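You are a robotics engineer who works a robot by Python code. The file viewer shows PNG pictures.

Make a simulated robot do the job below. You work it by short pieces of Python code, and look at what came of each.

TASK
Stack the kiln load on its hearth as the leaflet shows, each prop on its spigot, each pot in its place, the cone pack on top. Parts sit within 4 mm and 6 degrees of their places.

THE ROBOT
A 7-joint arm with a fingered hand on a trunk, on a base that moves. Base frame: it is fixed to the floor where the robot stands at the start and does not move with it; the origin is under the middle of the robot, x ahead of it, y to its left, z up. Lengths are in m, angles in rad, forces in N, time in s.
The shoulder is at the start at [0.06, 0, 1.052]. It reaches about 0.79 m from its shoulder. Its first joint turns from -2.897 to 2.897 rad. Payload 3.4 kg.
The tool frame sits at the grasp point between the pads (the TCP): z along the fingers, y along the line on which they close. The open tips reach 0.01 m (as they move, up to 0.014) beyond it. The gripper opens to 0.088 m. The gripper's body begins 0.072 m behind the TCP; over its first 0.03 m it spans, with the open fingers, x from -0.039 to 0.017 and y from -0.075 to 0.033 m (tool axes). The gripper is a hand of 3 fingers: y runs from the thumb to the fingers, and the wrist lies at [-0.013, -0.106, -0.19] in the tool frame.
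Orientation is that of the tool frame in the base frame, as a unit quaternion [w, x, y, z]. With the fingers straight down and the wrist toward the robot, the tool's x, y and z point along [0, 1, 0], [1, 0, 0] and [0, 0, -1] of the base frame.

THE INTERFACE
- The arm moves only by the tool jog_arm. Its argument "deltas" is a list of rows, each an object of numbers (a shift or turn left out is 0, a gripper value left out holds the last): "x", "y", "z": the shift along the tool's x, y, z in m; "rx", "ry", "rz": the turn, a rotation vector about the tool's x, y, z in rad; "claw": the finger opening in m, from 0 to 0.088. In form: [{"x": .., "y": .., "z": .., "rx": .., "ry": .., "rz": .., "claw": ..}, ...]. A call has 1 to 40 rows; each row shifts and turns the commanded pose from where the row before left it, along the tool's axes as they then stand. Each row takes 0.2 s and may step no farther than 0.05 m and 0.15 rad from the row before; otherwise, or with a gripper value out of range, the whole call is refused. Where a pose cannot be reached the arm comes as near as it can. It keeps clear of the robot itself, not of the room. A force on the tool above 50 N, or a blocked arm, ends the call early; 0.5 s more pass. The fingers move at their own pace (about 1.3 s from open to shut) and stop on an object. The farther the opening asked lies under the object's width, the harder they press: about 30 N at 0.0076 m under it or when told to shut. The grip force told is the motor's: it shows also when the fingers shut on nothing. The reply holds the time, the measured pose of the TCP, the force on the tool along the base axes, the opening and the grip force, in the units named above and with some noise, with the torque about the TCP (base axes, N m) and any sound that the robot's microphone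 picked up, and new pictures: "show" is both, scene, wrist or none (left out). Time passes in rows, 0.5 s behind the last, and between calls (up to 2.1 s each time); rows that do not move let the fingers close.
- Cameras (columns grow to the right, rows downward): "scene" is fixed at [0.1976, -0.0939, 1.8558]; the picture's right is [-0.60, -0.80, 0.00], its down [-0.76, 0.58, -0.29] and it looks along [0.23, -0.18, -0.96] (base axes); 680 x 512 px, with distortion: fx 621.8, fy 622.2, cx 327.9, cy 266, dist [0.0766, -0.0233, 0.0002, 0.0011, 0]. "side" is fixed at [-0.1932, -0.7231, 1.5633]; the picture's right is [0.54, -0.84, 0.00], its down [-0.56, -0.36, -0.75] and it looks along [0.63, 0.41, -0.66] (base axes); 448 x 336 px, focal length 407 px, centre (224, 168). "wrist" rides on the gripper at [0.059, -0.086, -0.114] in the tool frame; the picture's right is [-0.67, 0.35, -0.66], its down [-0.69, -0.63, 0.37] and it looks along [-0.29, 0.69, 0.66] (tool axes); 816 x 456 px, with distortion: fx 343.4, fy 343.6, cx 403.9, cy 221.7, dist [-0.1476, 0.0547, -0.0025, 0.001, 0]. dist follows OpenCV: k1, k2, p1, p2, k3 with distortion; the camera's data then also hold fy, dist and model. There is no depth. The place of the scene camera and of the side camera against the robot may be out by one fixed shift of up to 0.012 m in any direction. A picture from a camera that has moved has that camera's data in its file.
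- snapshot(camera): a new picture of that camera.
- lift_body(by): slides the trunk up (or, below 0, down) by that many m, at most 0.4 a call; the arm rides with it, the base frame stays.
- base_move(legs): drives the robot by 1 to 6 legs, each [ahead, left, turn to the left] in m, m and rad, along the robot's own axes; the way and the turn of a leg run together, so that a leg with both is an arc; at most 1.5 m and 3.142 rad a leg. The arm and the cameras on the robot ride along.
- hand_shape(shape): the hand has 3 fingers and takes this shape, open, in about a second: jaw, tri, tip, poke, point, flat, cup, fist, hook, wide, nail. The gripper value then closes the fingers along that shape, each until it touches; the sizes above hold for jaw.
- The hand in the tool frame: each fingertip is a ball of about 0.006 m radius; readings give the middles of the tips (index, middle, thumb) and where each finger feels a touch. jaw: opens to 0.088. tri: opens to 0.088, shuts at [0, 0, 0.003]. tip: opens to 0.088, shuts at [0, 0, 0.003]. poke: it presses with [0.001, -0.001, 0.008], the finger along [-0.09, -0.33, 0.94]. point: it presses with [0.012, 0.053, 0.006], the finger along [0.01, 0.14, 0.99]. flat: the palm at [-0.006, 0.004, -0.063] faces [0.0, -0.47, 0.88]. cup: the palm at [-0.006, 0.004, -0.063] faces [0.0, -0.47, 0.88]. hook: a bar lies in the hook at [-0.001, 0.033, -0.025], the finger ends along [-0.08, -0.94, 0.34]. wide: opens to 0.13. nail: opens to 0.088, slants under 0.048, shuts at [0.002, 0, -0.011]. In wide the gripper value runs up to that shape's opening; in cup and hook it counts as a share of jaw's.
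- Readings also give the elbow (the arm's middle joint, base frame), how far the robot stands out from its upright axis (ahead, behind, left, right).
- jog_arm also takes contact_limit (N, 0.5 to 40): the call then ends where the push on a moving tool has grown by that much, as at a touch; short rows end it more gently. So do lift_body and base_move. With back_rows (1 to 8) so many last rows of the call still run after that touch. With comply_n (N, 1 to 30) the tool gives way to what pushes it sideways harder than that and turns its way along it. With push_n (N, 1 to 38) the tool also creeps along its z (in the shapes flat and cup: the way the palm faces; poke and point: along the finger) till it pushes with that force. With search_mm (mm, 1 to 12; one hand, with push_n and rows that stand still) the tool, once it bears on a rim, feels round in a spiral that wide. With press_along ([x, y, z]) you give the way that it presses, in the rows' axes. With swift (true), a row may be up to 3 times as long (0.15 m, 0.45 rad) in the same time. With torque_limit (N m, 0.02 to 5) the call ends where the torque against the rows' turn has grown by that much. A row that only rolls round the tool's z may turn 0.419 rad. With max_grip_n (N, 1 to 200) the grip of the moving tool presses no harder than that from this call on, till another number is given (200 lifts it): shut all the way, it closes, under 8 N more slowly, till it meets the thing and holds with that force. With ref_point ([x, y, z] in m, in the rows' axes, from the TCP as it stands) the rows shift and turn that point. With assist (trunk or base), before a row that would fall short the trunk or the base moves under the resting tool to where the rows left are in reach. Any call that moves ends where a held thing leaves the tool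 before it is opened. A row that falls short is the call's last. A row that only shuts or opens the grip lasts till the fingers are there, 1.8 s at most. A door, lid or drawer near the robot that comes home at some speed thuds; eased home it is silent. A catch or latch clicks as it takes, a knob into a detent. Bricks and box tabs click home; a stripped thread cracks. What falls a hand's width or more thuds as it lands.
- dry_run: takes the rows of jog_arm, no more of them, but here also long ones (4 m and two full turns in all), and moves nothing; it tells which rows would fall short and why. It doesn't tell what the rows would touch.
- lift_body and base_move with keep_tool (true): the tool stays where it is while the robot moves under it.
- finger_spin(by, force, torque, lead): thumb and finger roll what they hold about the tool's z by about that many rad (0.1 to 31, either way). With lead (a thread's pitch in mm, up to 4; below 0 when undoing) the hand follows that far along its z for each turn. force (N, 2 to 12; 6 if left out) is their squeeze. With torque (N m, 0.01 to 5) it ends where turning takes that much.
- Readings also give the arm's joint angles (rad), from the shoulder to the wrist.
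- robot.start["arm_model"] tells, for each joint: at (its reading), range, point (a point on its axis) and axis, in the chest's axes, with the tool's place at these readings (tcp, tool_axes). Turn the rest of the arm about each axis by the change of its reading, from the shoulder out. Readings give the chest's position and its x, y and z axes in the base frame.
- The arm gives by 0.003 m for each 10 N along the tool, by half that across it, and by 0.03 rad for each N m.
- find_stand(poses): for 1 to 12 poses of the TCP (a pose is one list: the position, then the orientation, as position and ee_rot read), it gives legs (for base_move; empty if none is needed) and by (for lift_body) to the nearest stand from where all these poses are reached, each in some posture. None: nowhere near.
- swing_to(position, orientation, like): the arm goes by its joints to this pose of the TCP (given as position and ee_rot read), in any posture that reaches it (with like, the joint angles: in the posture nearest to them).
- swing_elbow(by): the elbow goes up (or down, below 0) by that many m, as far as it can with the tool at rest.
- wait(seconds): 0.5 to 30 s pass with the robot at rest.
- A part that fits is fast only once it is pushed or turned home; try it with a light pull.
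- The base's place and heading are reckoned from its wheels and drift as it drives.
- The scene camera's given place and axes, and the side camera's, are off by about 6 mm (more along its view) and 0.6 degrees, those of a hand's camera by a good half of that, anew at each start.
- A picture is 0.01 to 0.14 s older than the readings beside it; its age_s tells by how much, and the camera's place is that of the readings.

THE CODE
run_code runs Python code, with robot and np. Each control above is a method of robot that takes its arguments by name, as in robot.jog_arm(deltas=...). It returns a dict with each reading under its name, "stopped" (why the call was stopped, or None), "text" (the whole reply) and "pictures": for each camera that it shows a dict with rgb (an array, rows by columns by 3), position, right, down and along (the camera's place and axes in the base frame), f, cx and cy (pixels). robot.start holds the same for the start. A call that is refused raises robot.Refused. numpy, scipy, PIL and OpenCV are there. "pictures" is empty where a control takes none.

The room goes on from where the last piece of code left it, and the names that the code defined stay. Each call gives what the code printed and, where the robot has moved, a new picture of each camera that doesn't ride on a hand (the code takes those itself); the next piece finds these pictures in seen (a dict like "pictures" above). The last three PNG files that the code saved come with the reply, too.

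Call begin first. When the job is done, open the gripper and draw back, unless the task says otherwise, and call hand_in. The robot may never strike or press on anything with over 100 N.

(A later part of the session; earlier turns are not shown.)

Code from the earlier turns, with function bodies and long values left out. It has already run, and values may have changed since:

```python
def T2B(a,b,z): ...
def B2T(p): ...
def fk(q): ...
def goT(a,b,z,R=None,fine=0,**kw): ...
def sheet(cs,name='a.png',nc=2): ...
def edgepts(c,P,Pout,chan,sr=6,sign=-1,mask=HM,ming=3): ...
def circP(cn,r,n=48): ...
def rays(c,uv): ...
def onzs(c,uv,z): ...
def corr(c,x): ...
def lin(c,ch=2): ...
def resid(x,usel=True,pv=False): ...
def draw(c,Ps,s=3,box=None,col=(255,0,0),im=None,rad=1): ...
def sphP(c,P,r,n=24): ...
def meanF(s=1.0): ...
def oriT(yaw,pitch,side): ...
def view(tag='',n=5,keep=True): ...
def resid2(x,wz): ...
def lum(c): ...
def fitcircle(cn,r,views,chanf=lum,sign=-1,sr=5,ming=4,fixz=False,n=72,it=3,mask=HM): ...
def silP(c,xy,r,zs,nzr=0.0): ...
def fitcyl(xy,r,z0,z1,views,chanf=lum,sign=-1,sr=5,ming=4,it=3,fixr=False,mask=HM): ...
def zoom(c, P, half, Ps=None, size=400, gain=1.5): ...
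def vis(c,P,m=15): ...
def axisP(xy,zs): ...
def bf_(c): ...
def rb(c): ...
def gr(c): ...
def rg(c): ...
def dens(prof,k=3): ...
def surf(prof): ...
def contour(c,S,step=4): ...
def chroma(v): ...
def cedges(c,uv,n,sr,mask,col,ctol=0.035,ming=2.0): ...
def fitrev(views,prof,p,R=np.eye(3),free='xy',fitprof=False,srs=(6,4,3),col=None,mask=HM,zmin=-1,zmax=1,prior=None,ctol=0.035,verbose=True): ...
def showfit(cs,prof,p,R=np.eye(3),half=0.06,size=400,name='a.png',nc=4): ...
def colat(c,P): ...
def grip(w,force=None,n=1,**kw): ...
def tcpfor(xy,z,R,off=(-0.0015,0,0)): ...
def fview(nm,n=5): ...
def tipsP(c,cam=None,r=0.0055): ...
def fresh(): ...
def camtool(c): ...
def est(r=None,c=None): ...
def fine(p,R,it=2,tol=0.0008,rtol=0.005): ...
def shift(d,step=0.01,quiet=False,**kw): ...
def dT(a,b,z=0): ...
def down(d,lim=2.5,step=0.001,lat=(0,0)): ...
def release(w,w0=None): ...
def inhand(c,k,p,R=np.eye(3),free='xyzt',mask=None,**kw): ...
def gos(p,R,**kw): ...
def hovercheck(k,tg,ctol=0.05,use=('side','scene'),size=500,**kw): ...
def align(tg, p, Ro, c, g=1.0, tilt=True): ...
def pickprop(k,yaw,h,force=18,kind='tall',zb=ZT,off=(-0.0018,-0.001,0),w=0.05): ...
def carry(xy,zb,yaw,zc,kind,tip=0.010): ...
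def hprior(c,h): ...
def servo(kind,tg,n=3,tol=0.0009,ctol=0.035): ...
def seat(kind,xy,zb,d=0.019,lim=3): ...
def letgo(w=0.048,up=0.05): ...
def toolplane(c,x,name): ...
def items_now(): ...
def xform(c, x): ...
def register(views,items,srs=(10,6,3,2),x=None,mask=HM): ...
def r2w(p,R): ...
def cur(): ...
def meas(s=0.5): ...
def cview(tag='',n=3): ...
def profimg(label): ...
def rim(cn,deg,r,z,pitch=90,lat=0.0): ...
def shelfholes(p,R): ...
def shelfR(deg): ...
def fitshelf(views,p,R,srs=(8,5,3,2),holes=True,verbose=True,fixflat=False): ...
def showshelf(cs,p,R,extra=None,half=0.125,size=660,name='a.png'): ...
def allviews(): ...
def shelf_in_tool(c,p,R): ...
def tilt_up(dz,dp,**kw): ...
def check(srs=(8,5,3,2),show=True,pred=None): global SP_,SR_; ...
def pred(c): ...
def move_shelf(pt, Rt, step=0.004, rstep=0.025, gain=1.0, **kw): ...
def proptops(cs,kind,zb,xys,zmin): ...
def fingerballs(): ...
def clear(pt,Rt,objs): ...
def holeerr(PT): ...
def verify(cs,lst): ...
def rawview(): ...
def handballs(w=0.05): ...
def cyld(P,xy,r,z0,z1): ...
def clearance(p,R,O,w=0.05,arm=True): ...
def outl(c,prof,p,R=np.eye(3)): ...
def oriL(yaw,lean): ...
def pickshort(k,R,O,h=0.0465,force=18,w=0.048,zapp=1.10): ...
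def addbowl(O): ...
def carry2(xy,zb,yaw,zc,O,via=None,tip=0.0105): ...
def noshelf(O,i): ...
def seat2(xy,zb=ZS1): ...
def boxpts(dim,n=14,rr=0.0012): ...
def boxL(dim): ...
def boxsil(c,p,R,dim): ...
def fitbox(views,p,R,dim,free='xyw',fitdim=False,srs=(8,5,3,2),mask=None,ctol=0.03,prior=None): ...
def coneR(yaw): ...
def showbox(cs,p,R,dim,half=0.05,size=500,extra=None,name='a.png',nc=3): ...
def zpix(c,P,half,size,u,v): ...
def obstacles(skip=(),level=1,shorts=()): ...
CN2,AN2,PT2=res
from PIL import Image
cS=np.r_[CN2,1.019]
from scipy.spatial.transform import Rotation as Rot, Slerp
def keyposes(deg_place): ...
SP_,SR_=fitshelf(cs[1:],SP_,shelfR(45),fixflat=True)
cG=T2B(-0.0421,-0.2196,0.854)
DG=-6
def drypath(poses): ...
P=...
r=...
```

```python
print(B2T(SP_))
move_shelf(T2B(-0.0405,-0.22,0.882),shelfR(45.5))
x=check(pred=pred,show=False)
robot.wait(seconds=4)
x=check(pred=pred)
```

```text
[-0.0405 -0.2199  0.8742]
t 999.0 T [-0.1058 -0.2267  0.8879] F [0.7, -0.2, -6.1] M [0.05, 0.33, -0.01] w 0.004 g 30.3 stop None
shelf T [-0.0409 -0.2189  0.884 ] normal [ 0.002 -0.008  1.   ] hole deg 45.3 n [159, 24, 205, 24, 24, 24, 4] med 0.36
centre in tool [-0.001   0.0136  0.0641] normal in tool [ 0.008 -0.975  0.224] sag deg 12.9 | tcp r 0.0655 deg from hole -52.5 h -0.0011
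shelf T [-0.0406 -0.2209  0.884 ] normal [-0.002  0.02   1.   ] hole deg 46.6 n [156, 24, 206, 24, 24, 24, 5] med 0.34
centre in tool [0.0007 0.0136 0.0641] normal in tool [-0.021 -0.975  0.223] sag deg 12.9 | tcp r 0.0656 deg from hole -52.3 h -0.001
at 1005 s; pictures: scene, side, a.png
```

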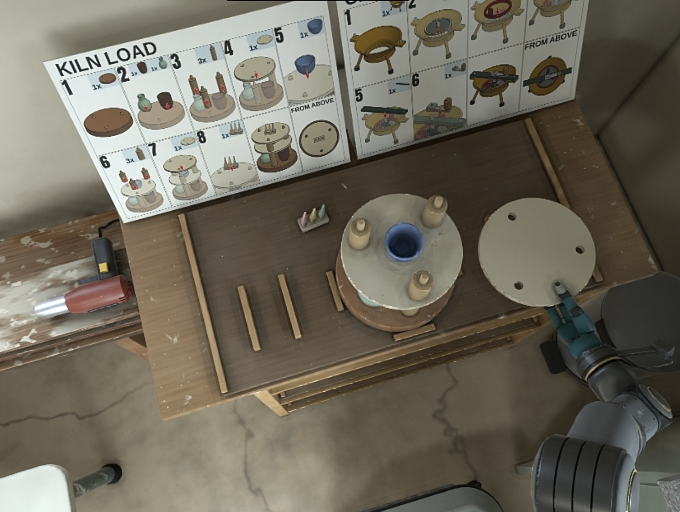

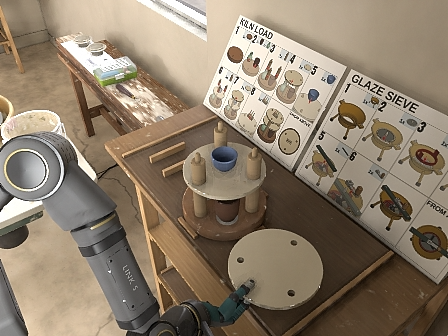

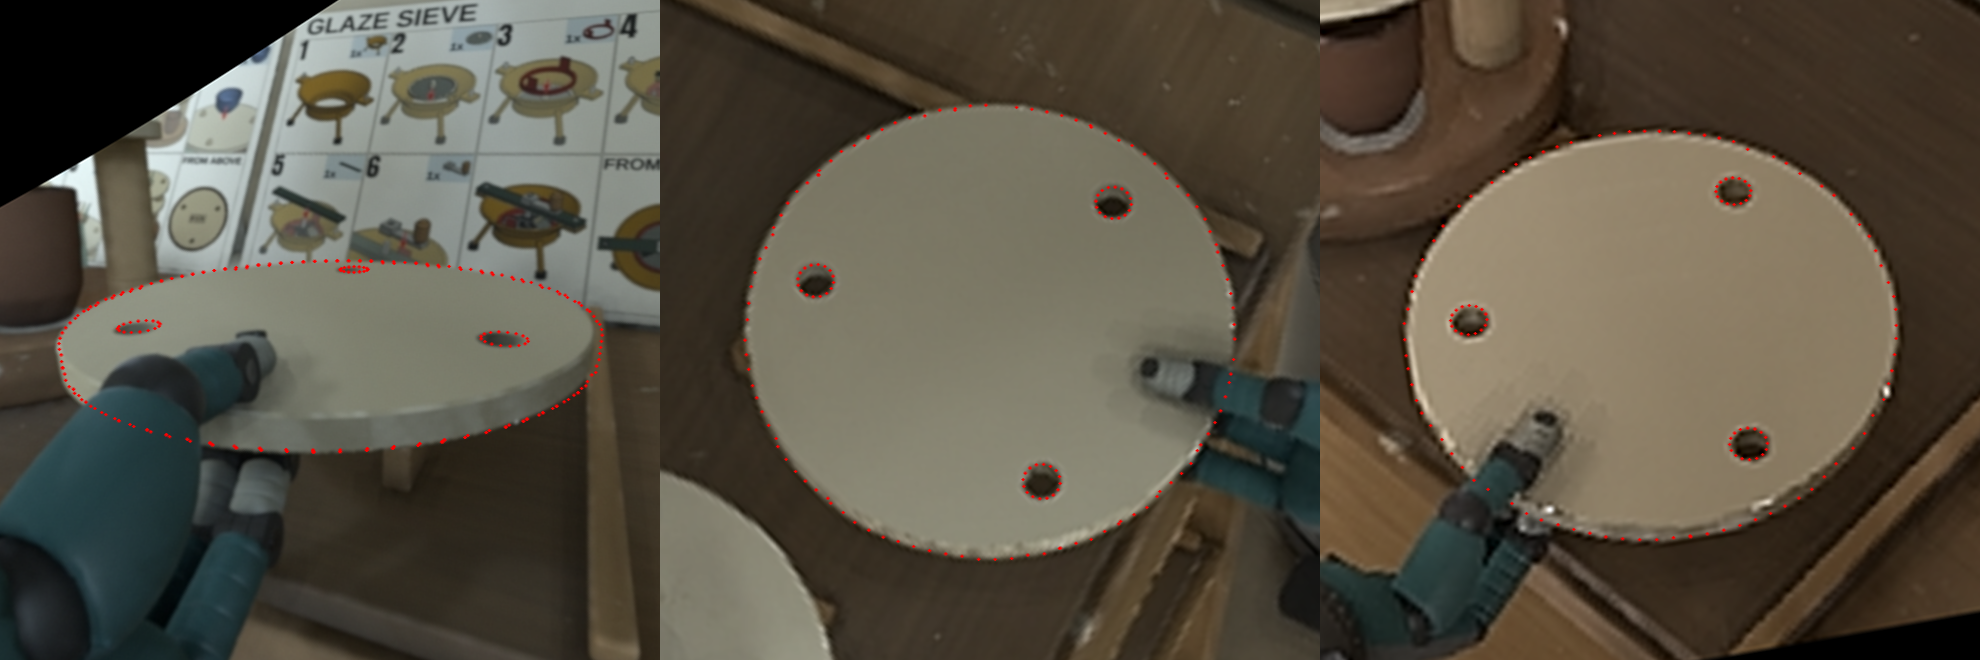

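```python
c1=cview()
x=check(pred=pred,show=False)
robot.wait(seconds=5)
c2=cview()
x=check(pred=pred,show=False)
x=check(pred=pred,show=False,srs=(4,3,2))
d=np.abs(c1['rgb'].astype(float)-c2['rgb'].astype(float)).mean(2)
Image.fromarray(np.vstack([c2['rgb'],np.dstack([np.clip(d*8,0,255).astype(np.uint8)]*3)])).resize((1224,1368)).save('a.png')
```

```text
shelf T [-0.0406 -0.2204  0.8835] normal [-0.     0.048  0.999] hole deg 45.9 n [152, 207, 24, 24, 24, 4] med 0.26
centre in tool [0.0002 0.0141 0.0641] normal in tool [-0.048 -0.973  0.227] sag deg 13.1 | tcp r 0.0657 deg from hole -52.0 h -0.0008
shelf T [-0.0407 -0.2203  0.8829] normal [0.009 0.006 1.   ] hole deg 45.4 n [151, 21, 205, 24, 24, 24, 8] med 0.31
centre in tool [0.0003 0.0146 0.064 ] normal in tool [-0.005 -0.973  0.232] sag deg 13.4 | tcp r 0.0656 deg from hole -51.5 h -0.0006
shelf T [-0.0407 -0.2202  0.883 ] normal [0.009 0.006 1.   ] hole deg 45.4 n [157, 21, 205, 24, 24, 24, 12] med 0.33
centre in tool [0.0002 0.0146 0.064 ] normal in tool [-0.005 -0.973  0.232] sag deg 13.4 | tcp r 0.0656 deg from hole -51.5 h -0.0006
at 1012 s; pictures: scene, side, a.png
```

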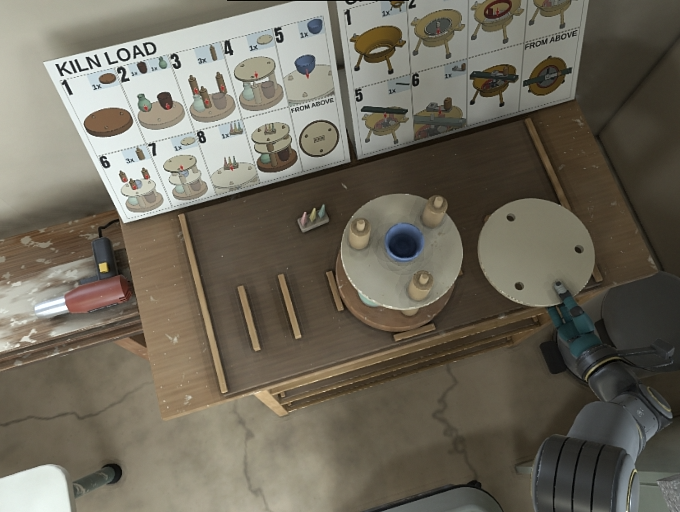

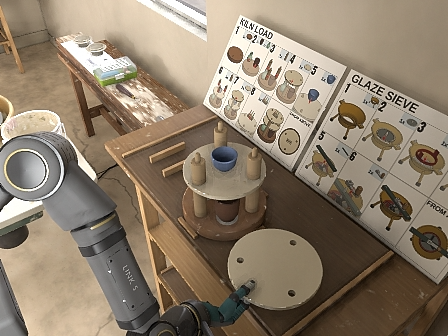

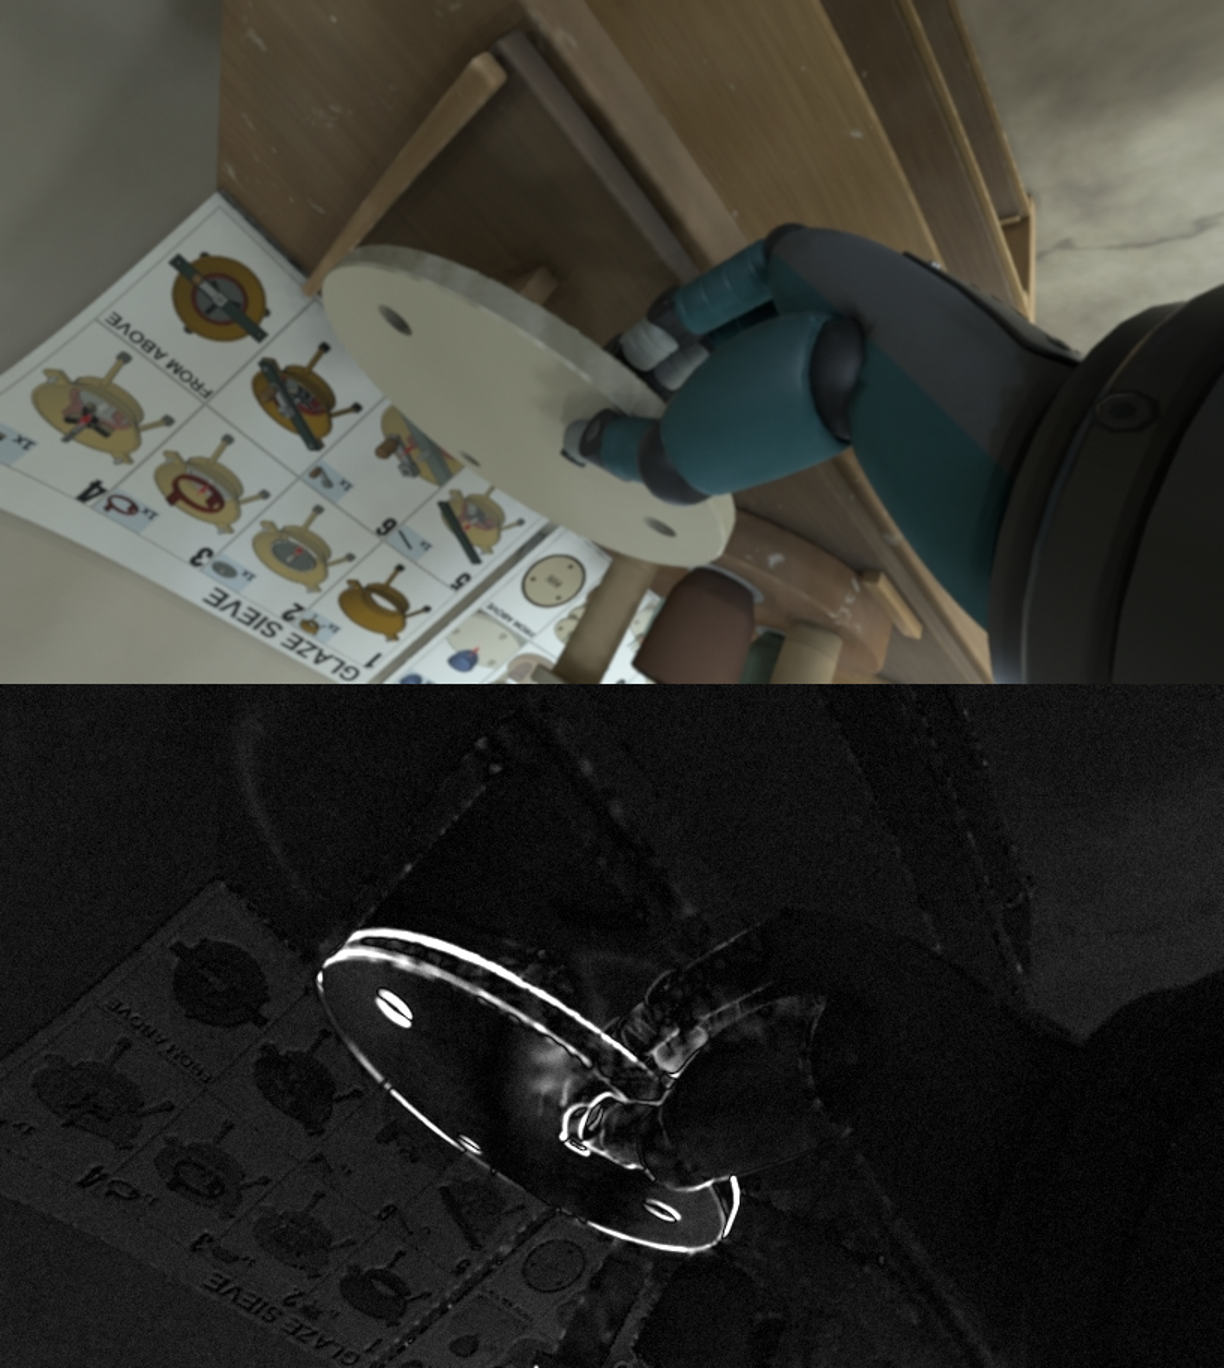

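```python
r=move_shelf(T2B(-0.0405,-0.22,1.10),shelfR(45.4),step=0.009)
print(r['text'] if isinstance(r,dict) else r)
x=check(pred=pred)
```

```text
t 1017.6 T [-0.107  -0.2269  1.1038] F [0.4, -0.7, -5.8] M [0.02, 0.35, -0.01] w 0.0042 g 29.5 stop None
t: 1017.6
position: [0.1845, -0.5337, 1.1038]
ee_rot: [-0.483, 0.379, -0.489, 0.62]
wrist_force: [0.4, -0.7, -5.8]
wrist_torque: [0.02, 0.35, -0.01]
gripper_width: 0.0042
grasp_force: 29.5
shape: jaw
fingertips: [[0.0059, 0.0086, 0.0037], [-0.0097, 0.0098, 0.0023], [0.0011, -0.0074, 0.0017]]
touch: [[0.0053, 0.0075, 0.0044], [-0.0097, 0.0065, 0.0046], [0.0011, -0.0041, 0.0009]]
joint angles: [-0.005, 0.534, -0.939, 1.909, -1.25, -1.126, -2.072]
elbow: [-0.0385, -0.1951, 1.3148]
joints allow a turn about the tool's z of: [6.283, -1.571]
trunk travel left (down, up): [-0.574, 0.016]
robot x, y, heading: [-0.2231, -0.0998, -0.371]
stands out: [0.555, 0.276, 0.279, 0.354]
chest position: [-0.2258, -0.0977, 1.101]
chest axes: [[0.9331, -0.3597, -0.0002], [0.3597, 0.9331, 0.0], [0.0002, -0.0001, 1.0]]
shelf T [-0.0408 -0.2199  1.0985] normal [ 0.002 -0.009  1.   ] hole deg 45.2 n [169, 24, 256, 24, 24, 24, 32] med 0.27
centre in tool [-0.0018  0.0168  0.0644] normal in tool [ 0.008 -0.971  0.239] sag deg 13.8 | tcp r 0.0666 deg from hole -53.0 h 0.0009
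at 1019 s; pictures: scene, side, a.png
```

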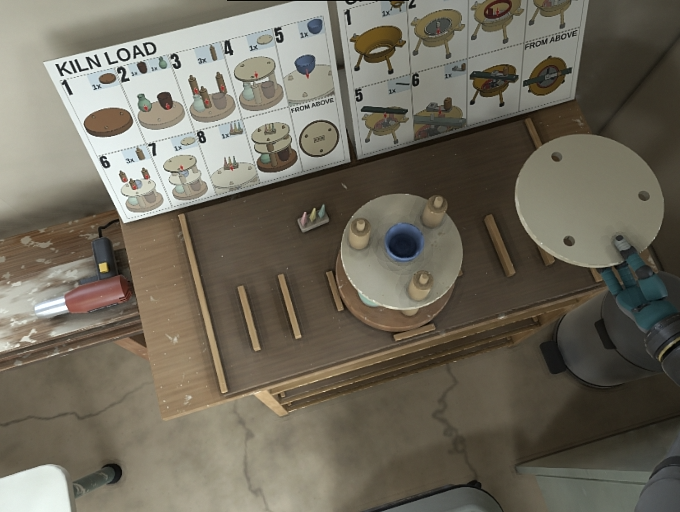

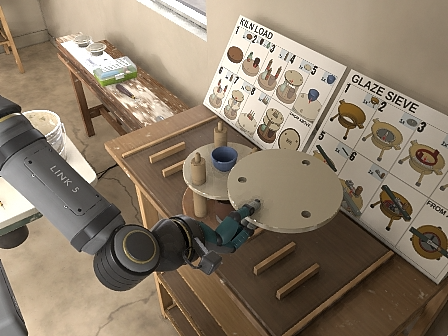

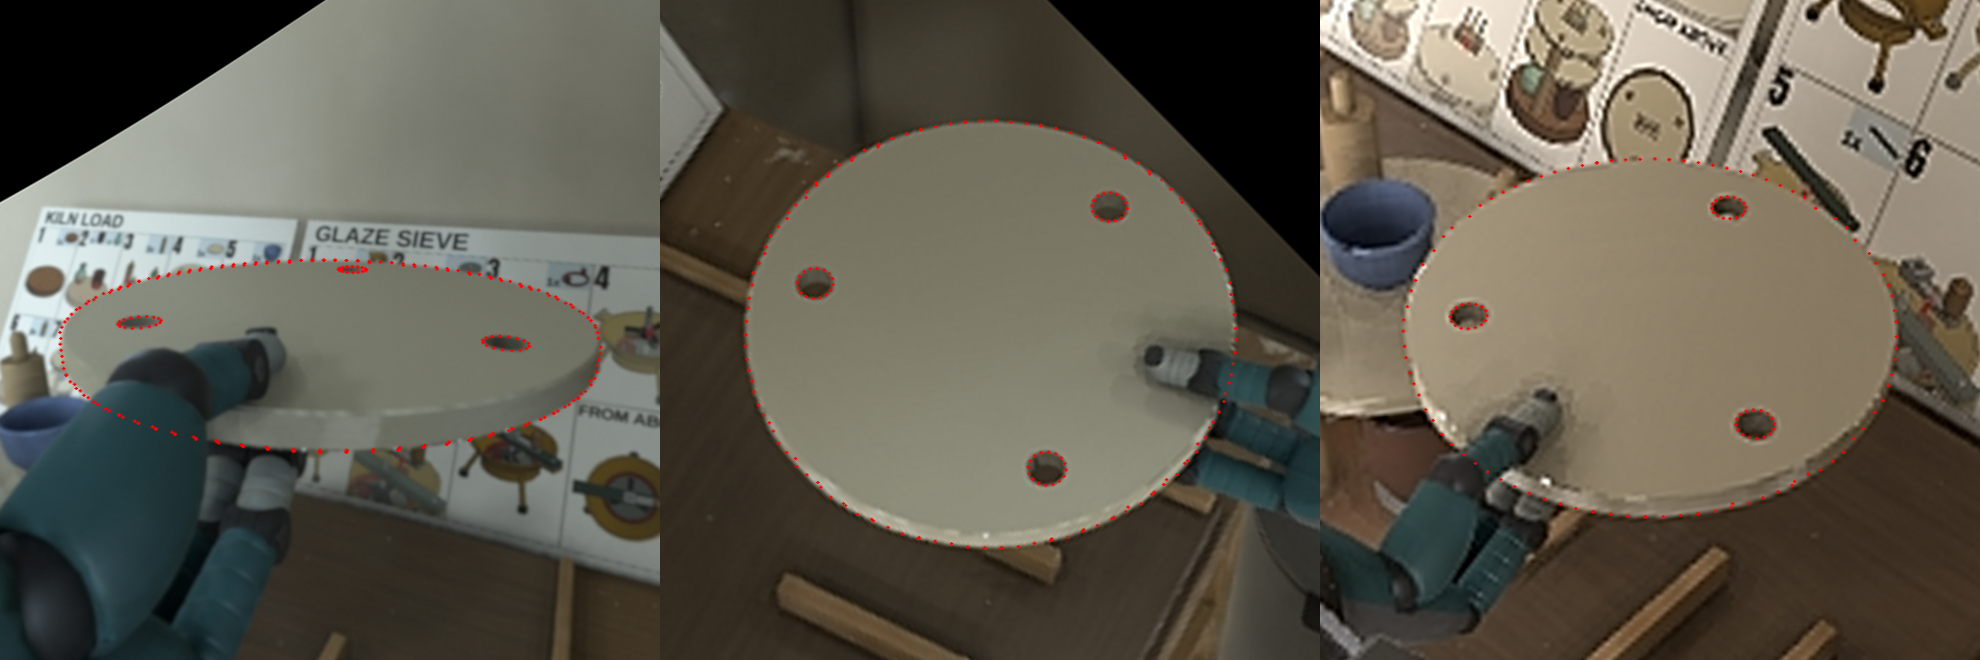

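```python
r=move_shelf(np.r_[CN2,1.095],shelfR(AN2),step=0.009,rstep=0.035)
print(r['text'] if isinstance(r,dict) else r)
x=check(pred=pred)
print(holeerr(PT2))
```

```text
t 1023.7 T [-0.0339 -0.0499  1.0993] F [0.0, 0.9, -5.0] M [-0.16, 0.3, -0.01] w 0.0042 g 30.2 stop None
t: 1023.7
position: [0.3152, -0.3938, 1.0993]
ee_rot: [0.683, -0.539, 0.3, -0.391]
wrist_force: [0.0, 0.9, -5.0]
wrist_torque: [-0.16, 0.3, -0.01]
gripper_width: 0.0042
grasp_force: 30.2
shape: jaw
fingertips: [[0.0059, 0.0086, 0.0037], [-0.0089, 0.0095, 0.0039], [-0.0003, -0.0073, 0.0023]]
touch: [[0.0058, 0.0071, 0.0034], [-0.0099, 0.0079, 0.0065], [-0.0005, -0.004, 0.0018]]
joint angles: [0.051, 0.799, -0.71, 1.414, -1.466, -1.552, -2.054]
elbow: [0.007, -0.2252, 1.2642]
joints allow a turn about the tool's z of: [1.047, -1.745]
trunk travel left (down, up): [-0.574, 0.016]
robot x, y, heading: [-0.2231, -0.0998, -0.371]
stands out: [0.629, 0.276, 0.279, 0.29]
chest position: [-0.2254, -0.0975, 1.101]
chest axes: [[0.933, -0.3597, -0.0005], [0.3597, 0.933, -0.0002], [0.0005, 0.0, 1.0]]
shelf T [0.0064 0.0018 1.0956] normal [-0.018  0.016  1.   ] hole deg 0.3 n [142, 253, 24, 24, 24, 38, 14] med 0.28
centre in tool [-0.0007  0.017   0.0653] normal in tool [-0.013 -0.97   0.242] sag deg 14.0 | tcp r 0.0675 deg from hole -52.7 h 0.0006
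  hole err [[2.8, 1.5], [2.3, 0.2], [3.5, 0.0]] z [1.0944 1.0972 1.0953]
(np.float64(3.455202573395636), array([1.0944, 1.0972, 1.0953]))
at 1025 s; pictures: scene, side, a.png
```

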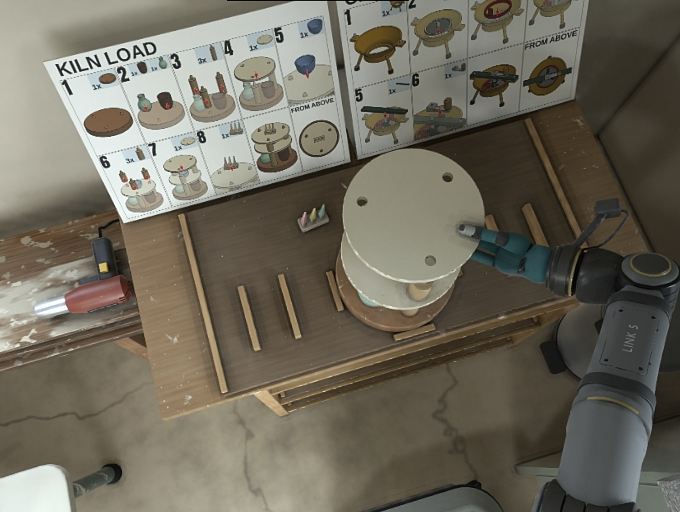

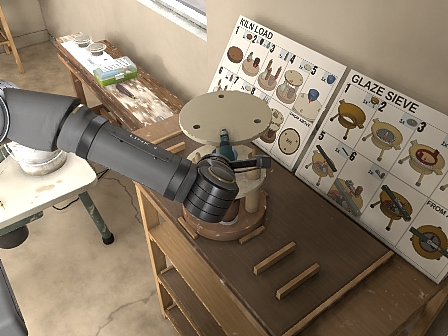

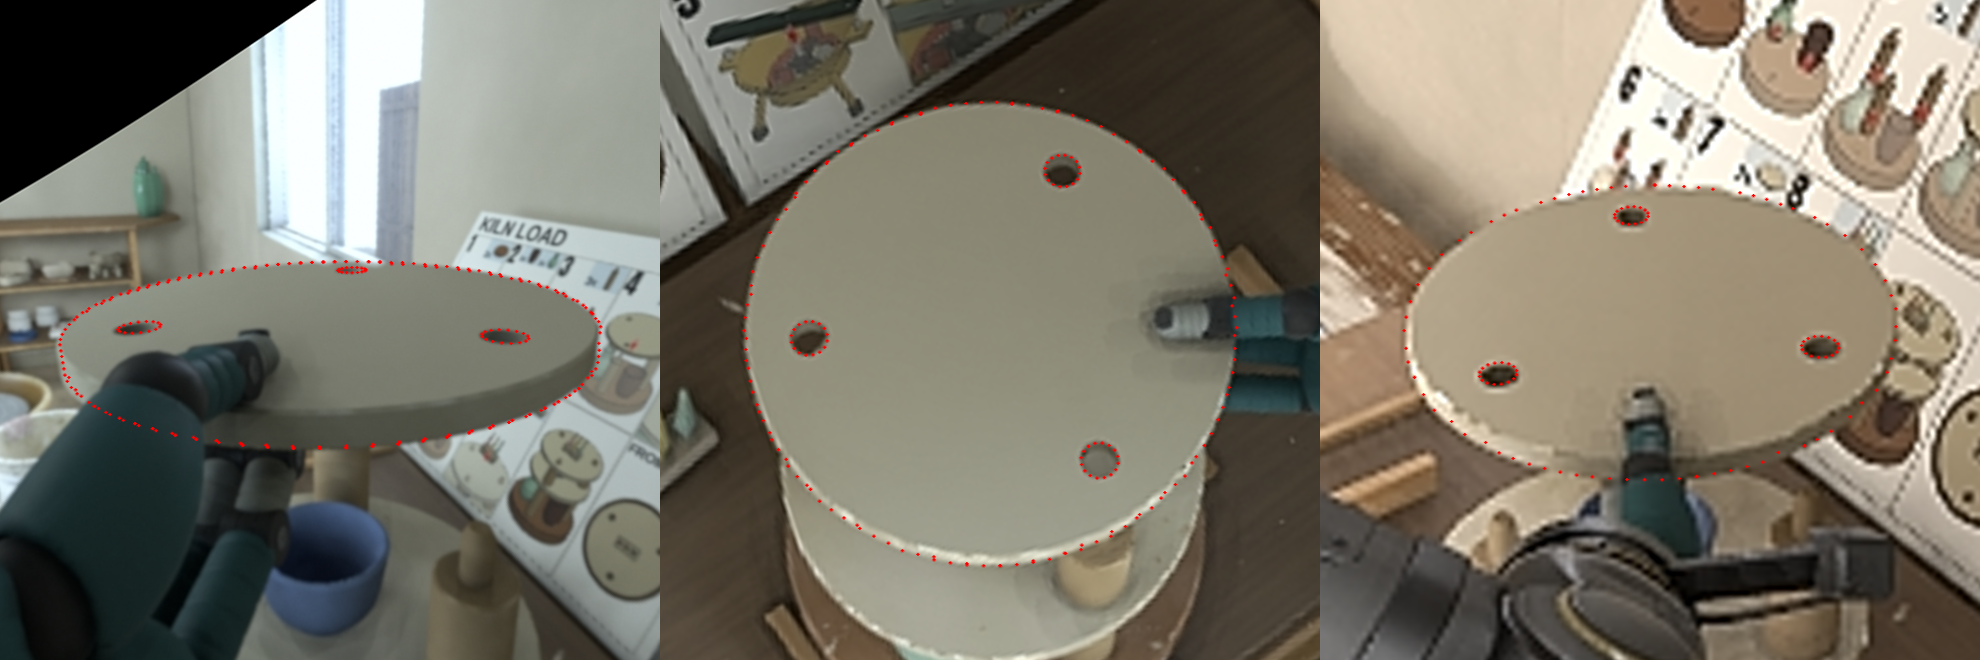

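```python
r=move_shelf(np.r_[CN2,1.055],shelfR(AN2),step=0.006,contact_limit=3)
x=check(pred=pred)
e=holeerr(PT2)
```

```text
t 1027.1 T [-0.0353 -0.0521  1.0588] F [-0.1, -0.3, -5.9] M [-0.21, 0.29, 0.0] w 0.0042 g 29.3 stop None
shelf T [0.0033 0.0001 1.055 ] normal [ 0.011 -0.     1.   ] hole deg -0.4 n [107, 241, 24, 24, 24, 47, 16] med 0.25
centre in tool [-0.0006  0.0172  0.0647] normal in tool [-0.009 -0.968  0.249] sag deg 14.4 | tcp r 0.0669 deg from hole -52.8 h 0.0006
  hole err [[-0.3, -1.0], [-0.1, -1.1], [-0.4, -1.3]] z [1.0557 1.0546 1.0546]
at 1028 s; pictures: scene, side, a.png
```

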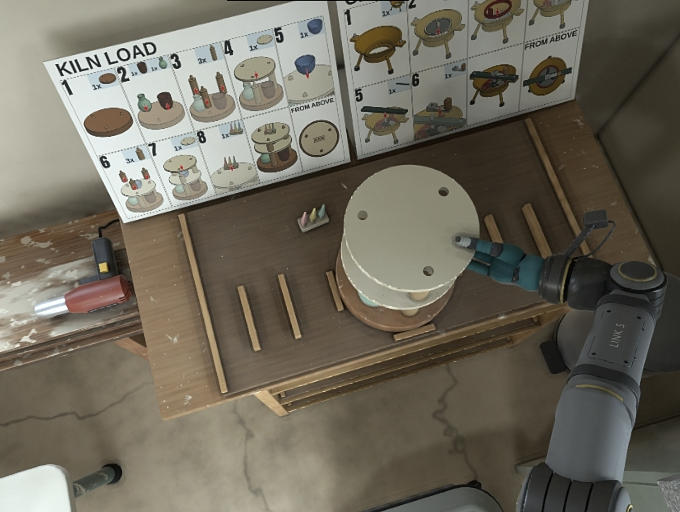

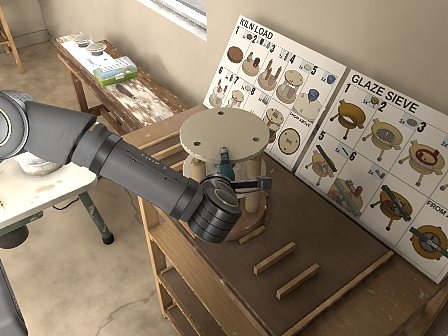

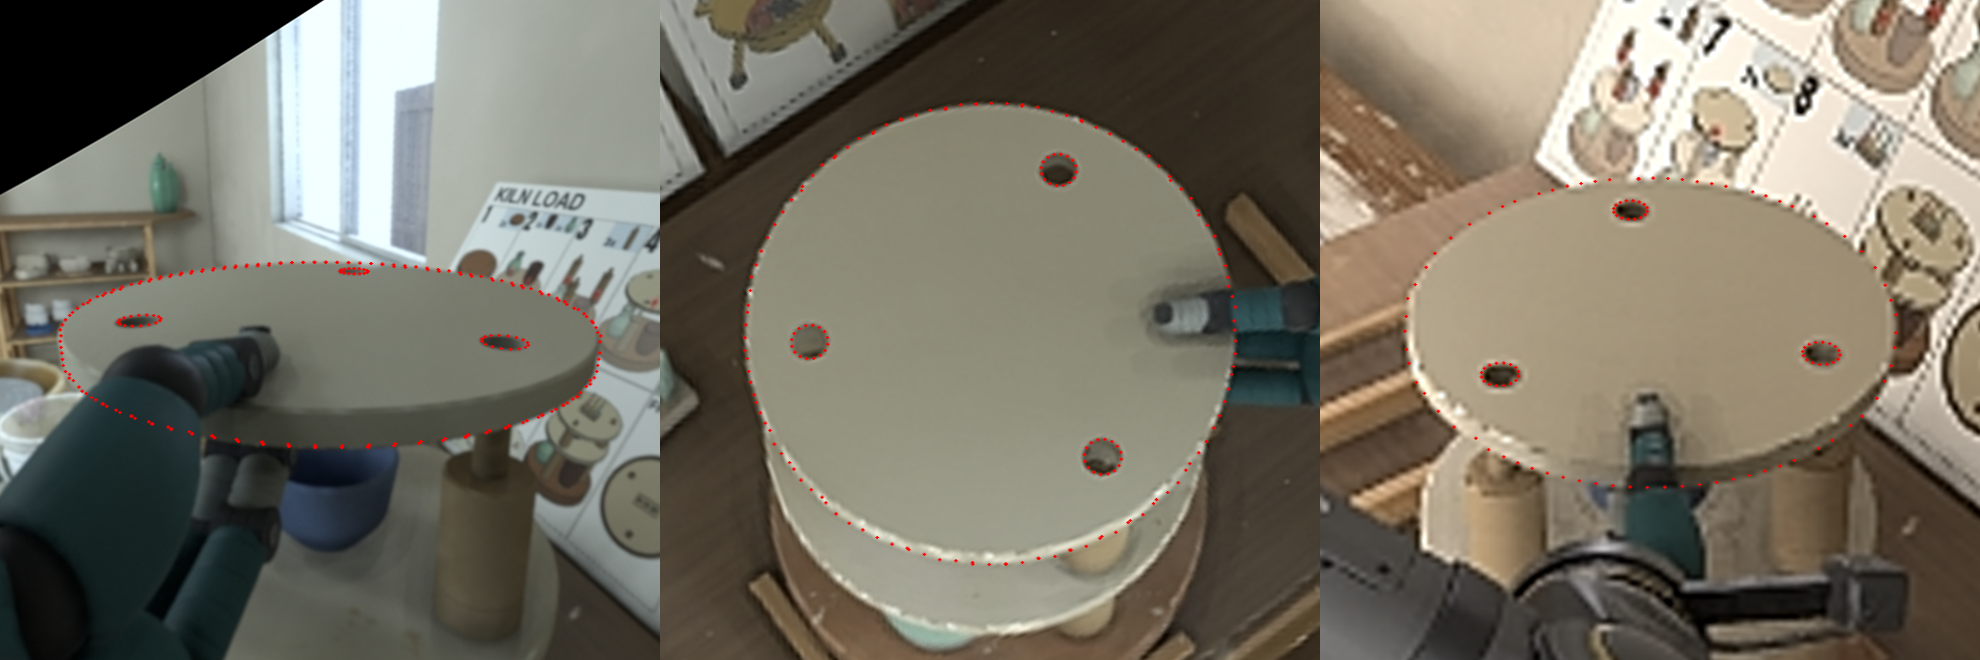

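```python
r=move_shelf(np.r_[CN2,1.046],shelfR(AN2),step=0.004,contact_limit=3,gain=0.8)
x=check(pred=pred,show=False)
e=holeerr(PT2)
if e[0]<1.5 and r['stopped'] is None:
    r=shift(np.array([0,0,1.031-SP_[2]]),step=0.002,contact_limit=3)
    print(r['text'].split('fingertips')[0])
    x=check(pred=pred,show=False)
    e=holeerr(PT2)
showshelf(allviews(),SP_,SR_)
```

```text
t 1029.0 T [-0.0351 -0.0515  1.0526] F [0.6, 0.0, -5.0] M [-0.19, 0.28, -0.03] w 0.0051 g 30.0 stop None
shelf T [0.0042 0.001  1.0485] normal [ 0.002 -0.005  1.   ] hole deg -0.4 n [139, 239, 24, 24, 24, 52, 15] med 0.24
centre in tool [-0.0007  0.0178  0.0654] normal in tool [-0.008 -0.969  0.246] sag deg 14.2 | tcp r 0.0678 deg from hole -52.8 h 0.0012
  hole err [[0.7, -0.1], [0.9, -0.1], [0.5, -0.3]] z [1.0487 1.0482 1.0488]
t 1032.3 T [-0.0372 -0.0518  1.0348] F [0.0, 0.2, -5.3] M [-0.17, 0.32, 0.0] w 0.0051 g 29.5 stop None
t: 1032.3
position: [0.3114, -0.3944, 1.0348]
ee_rot: [0.693, -0.534, 0.301, -0.38]
wrist_force: [0.0, 0.2, -5.3]
wrist_torque: [-0.17, 0.32, 0.0]
gripper_width: 0.0051
grasp_force: 29.5
shape: jaw

shelf T [0.0027 0.0012 1.0317] normal [-0.001 -0.     1.   ] hole deg -0.4 n [113, 235, 24, 24, 24, 47, 17] med 0.22
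centre in tool [-0.0012  0.0171  0.0638] normal in tool [-0.011 -0.969  0.248] sag deg 14.3 | tcp r 0.066 deg from hole -53.3 h 0.0008
  hole err [[-0.9, 0.0], [-0.6, 0.1], [-1.1, -0.2]] z [1.0317 1.0317 1.0318]
at 1033 s; pictures: scene, side, a.png
```

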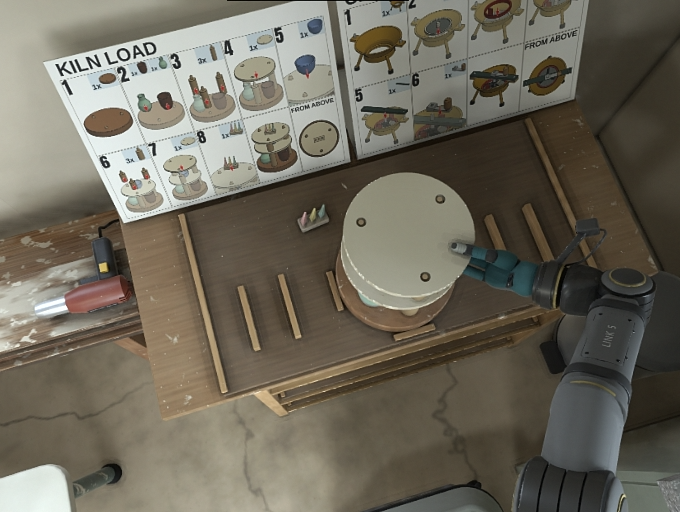

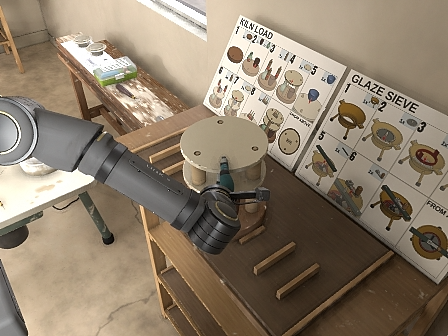

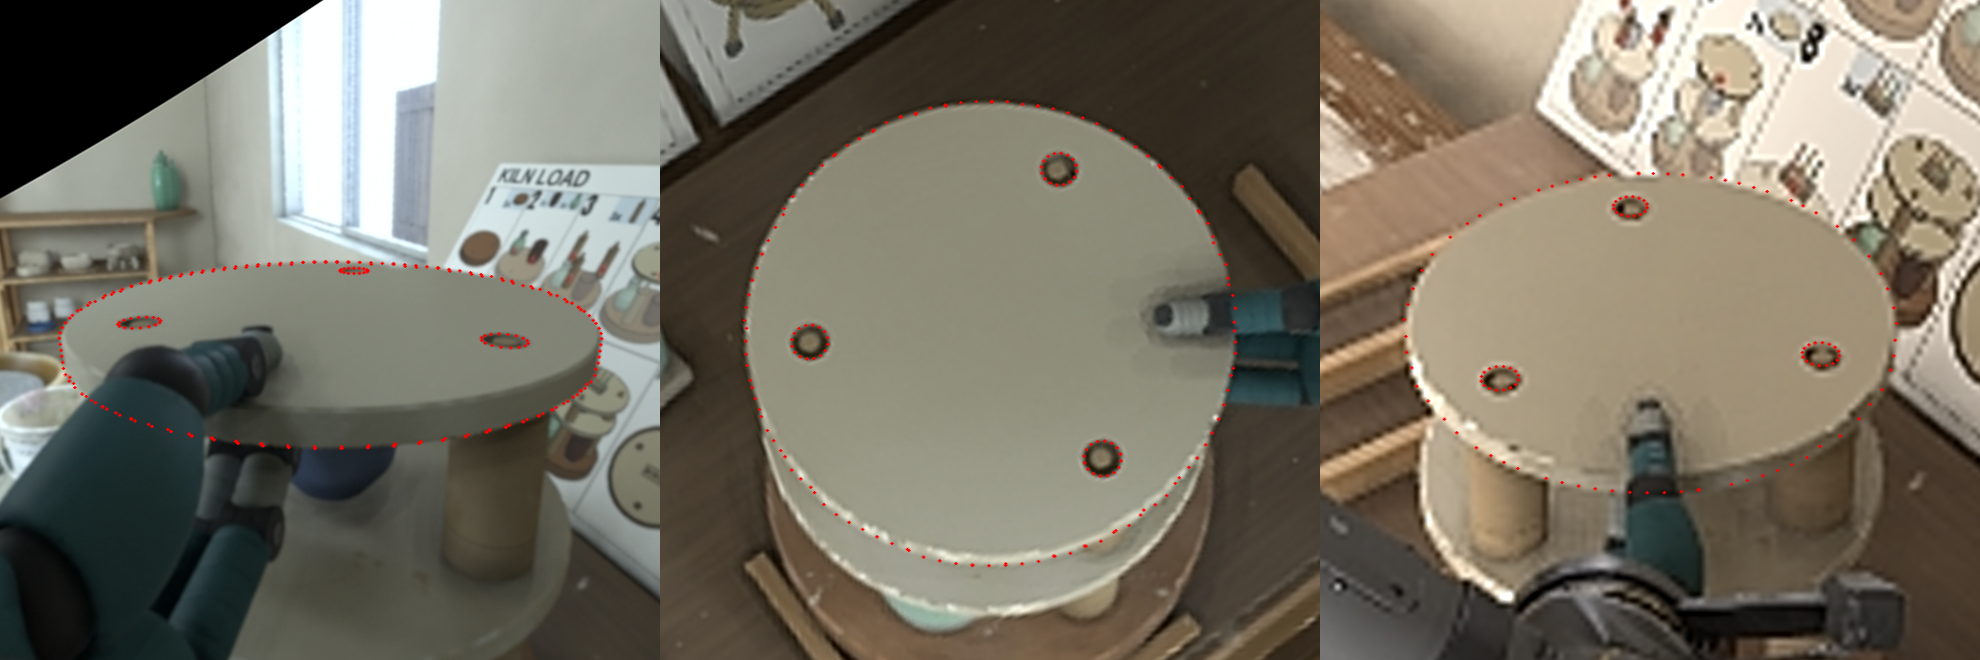

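```python
r=shift(np.array([0,0,-0.0145])+dT(0.0004,0,0),step=0.0015,contact_limit=3.5)
print(r['text'].split('fingertips')[0])
r=robot.wait(seconds=0.6); print(r['text'].split('fingertips')[0])
x=check(pred=pred)
e=holeerr(PT2)
```

```text
t 1036.0 T [-0.0343 -0.0512  1.024 ] F [0.0, 0.5, -3.1] M [-0.23, 0.21, -0.02] w 0.0051 g 30.0 stop stopped in row 10: the force on the tool changed by as much as was asked; the commanded pose now lies on the row's line, as far along as the tool got
t: 1036.0
position: [0.3144, -0.3949, 1.024]
ee_rot: [0.693, -0.533, 0.3, -0.381]
wrist_force: [0.0, 0.5, -3.1]
wrist_torque: [-0.23, 0.21, -0.02]
gripper_width: 0.0051
grasp_force: 30.0
shape: jaw

t: 1036.7
position: [0.3144, -0.3949, 1.0242]
ee_rot: [0.692, -0.534, 0.301, -0.38]
wrist_force: [-0.9, -0.4, -4.3]
mean force: [-0.78, 0.4, -4.54]
wrist_torque: [-0.22, 0.22, -0.02]
gripper_width: 0.0049
grasp_force: 30.6
shape: jaw

shelf T [0.0043 0.0025 1.0202] normal [ 0.002 -0.002  1.   ] hole deg -0.8 n [159, 232, 24, 22, 24, 42, 12] med 0.29
centre in tool [-0.0006  0.0169  0.064 ] normal in tool [-0.007 -0.969  0.248] sag deg 14.4 | tcp r 0.0662 deg from hole -52.4 h 0.0005
  hole err [[0.7, 1.0], [1.3, 1.6], [0.2, 1.4]] z [1.0204 1.0201 1.0203]
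at 1037 s; pictures: scene, side, a.png
```

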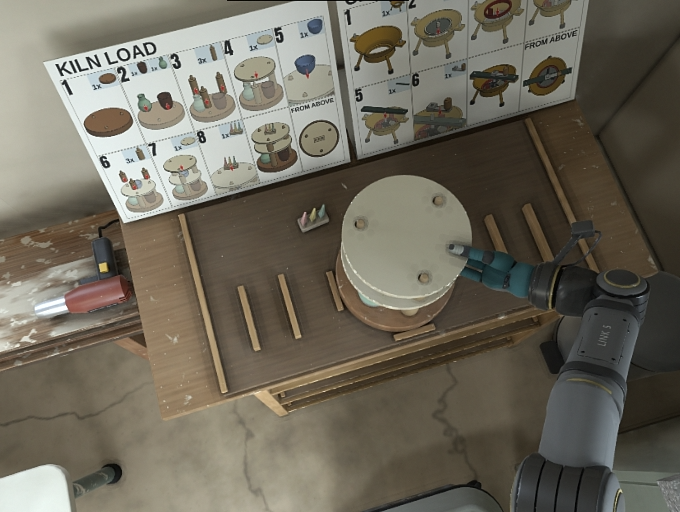

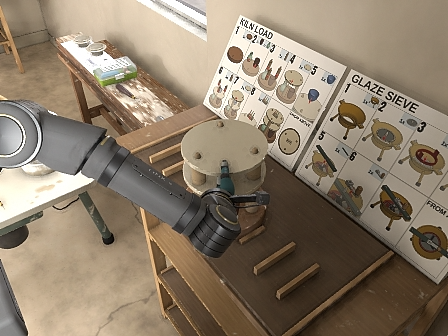

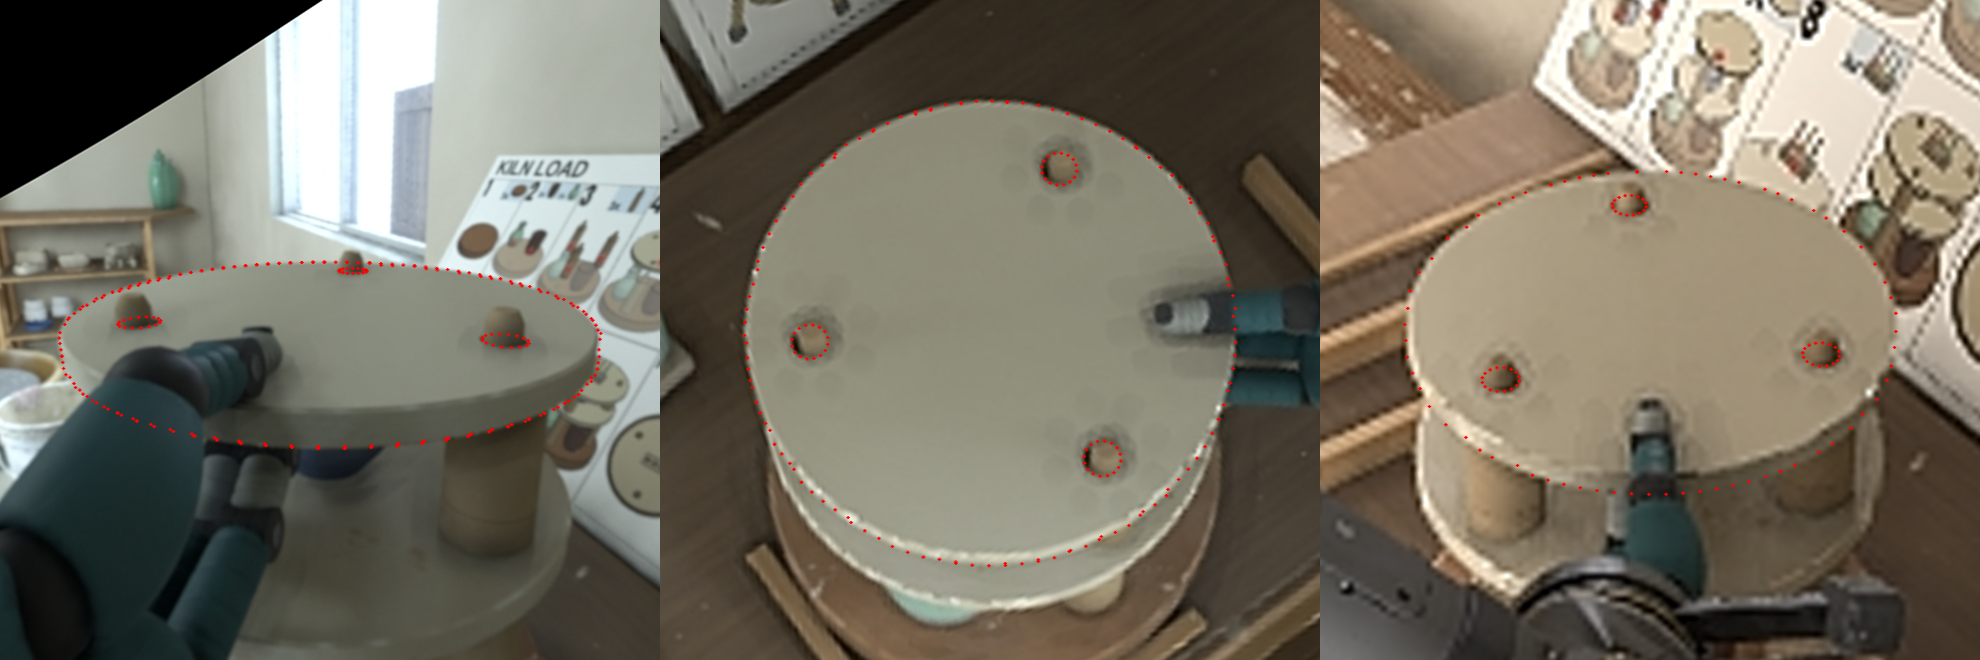

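```python
r=shift(np.array([0,0,-0.0012])+dT(-0.0006,-0.0008,0),step=0.0008,contact_limit=4)
r=robot.wait(seconds=0.5); print(r['text'].split('fingertips')[0])
for f in (18,9,4):
    r=grip(0,f,n=2)
release(0.022,0.005)
r=robot.wait(seconds=0.5); print(r['text'])
cs=allviews()
SP_,SR_=fitshelf(cs,SP_,SR_)
showshelf(cs,SP_,SR_)
```

```text
t 1037.7 T [-0.0347 -0.0513  1.024 ] F [1.4, -0.1, -2.0] M [-0.1, 0.23, -0.01] w 0.0048 g 30.1 stop None
t: 1038.2
position: [0.3133, -0.3943, 1.0244]
ee_rot: [0.693, -0.533, 0.3, -0.381]
wrist_force: [1.5, -0.4, -0.9]
mean force: [0.52, -0.35, -0.73]
wrist_torque: [-0.18, 0.19, -0.01]
gripper_width: 0.0049
grasp_force: 30.0
shape: jaw

t 1039.3 T [-0.0357 -0.0511  1.0244] F [0.9, 0.3, 1.7] M [-0.15, 0.12, -0.01] w 0.0052 g 18.4 stop None
tips [[0.0049, 0.0099, 0.0024], [-0.0103, 0.0104, 0.0037], [-0.0002, -0.0092, 0.0015]] [('touch', [[0.005, 0.0077, 0.0043], [-0.0094, 0.007, 0.0041], [-0.001, -0.0051, 0.0004]])]
t 1040.2 T [-0.036  -0.0512  1.0239] F [0.5, -0.1, 0.9] M [-0.08, 0.06, -0.02] w 0.0051 g 9.8 stop None
tips [[0.0064, 0.0089, 0.0041], [-0.0103, 0.0104, 0.0037], [-0.0002, -0.0091, 0.0023]] [('touch', [[0.0061, 0.006, 0.0053], [-0.0099, 0.0063, 0.0042], [-0.0001, -0.0054, 0.0013]])]
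t 1041.2 T [-0.0348 -0.0513  1.0235] F [0.5, -0.9, -1.0] M [-0.03, 0.05, -0.01] w 0.0058 g 4.5 stop None
tips [[0.0064, 0.0105, 0.0042], [-0.0088, 0.0099, 0.0047], [0.0002, -0.0103, 0.0021]] [('touch', [[0.0047, 0.0066, 0.0047], [-0.0084, 0.0062, 0.0051], [0.0005, -0.0048, 0.0003]])]
t 1043.3 T [-0.0346 -0.0512  1.0233] F [-0.3, 0.3, -0.4] M [0.01, -0.02, 0.04] w 0.022 g 0.1 stop None
[[0.0052, 0.017, 0.0033], [-0.0084, 0.0157, 0.0036], [-0.0012, -0.0173, 0.0019]] None
t: 1043.8
position: [0.3141, -0.3947, 1.0233]
ee_rot: [0.694, -0.532, 0.301, -0.381]
wrist_force: [-0.7, -0.3, -0.1]
mean force: [-0.34, 0.07, -0.19]
wrist_torque: [0.0, 0.01, 0.02]
gripper_width: 0.0223
grasp_force: 0.1
shape: jaw
fingertips: [[0.0052, 0.017, 0.0033], [-0.0084, 0.0157, 0.0036], [-0.0012, -0.0173, 0.0019]]
joint angles: [0.086, 0.972, -0.67, 1.408, -1.379, -1.567, -2.19]
elbow: [0.0293, -0.2376, 1.2299]
trunk travel left (down, up): [-0.574, 0.016]
robot x, y, heading: [-0.2231, -0.0998, -0.371]
stands out: [0.627, 0.276, 0.279, 0.297]
chest position: [-0.2254, -0.0971, 1.1]
chest axes: [[0.9331, -0.3597, 0.0], [0.3597, 0.9331, -0.0002], [0.0001, 0.0002, 1.0]]
shelf T [0.0032 0.0025 1.0205] normal [0.006 0.003 1.   ] hole deg -0.6 n [138, 234, 24, 24, 24, 47, 11] med 0.31
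at 1044 s; pictures: scene, side, a.png
```

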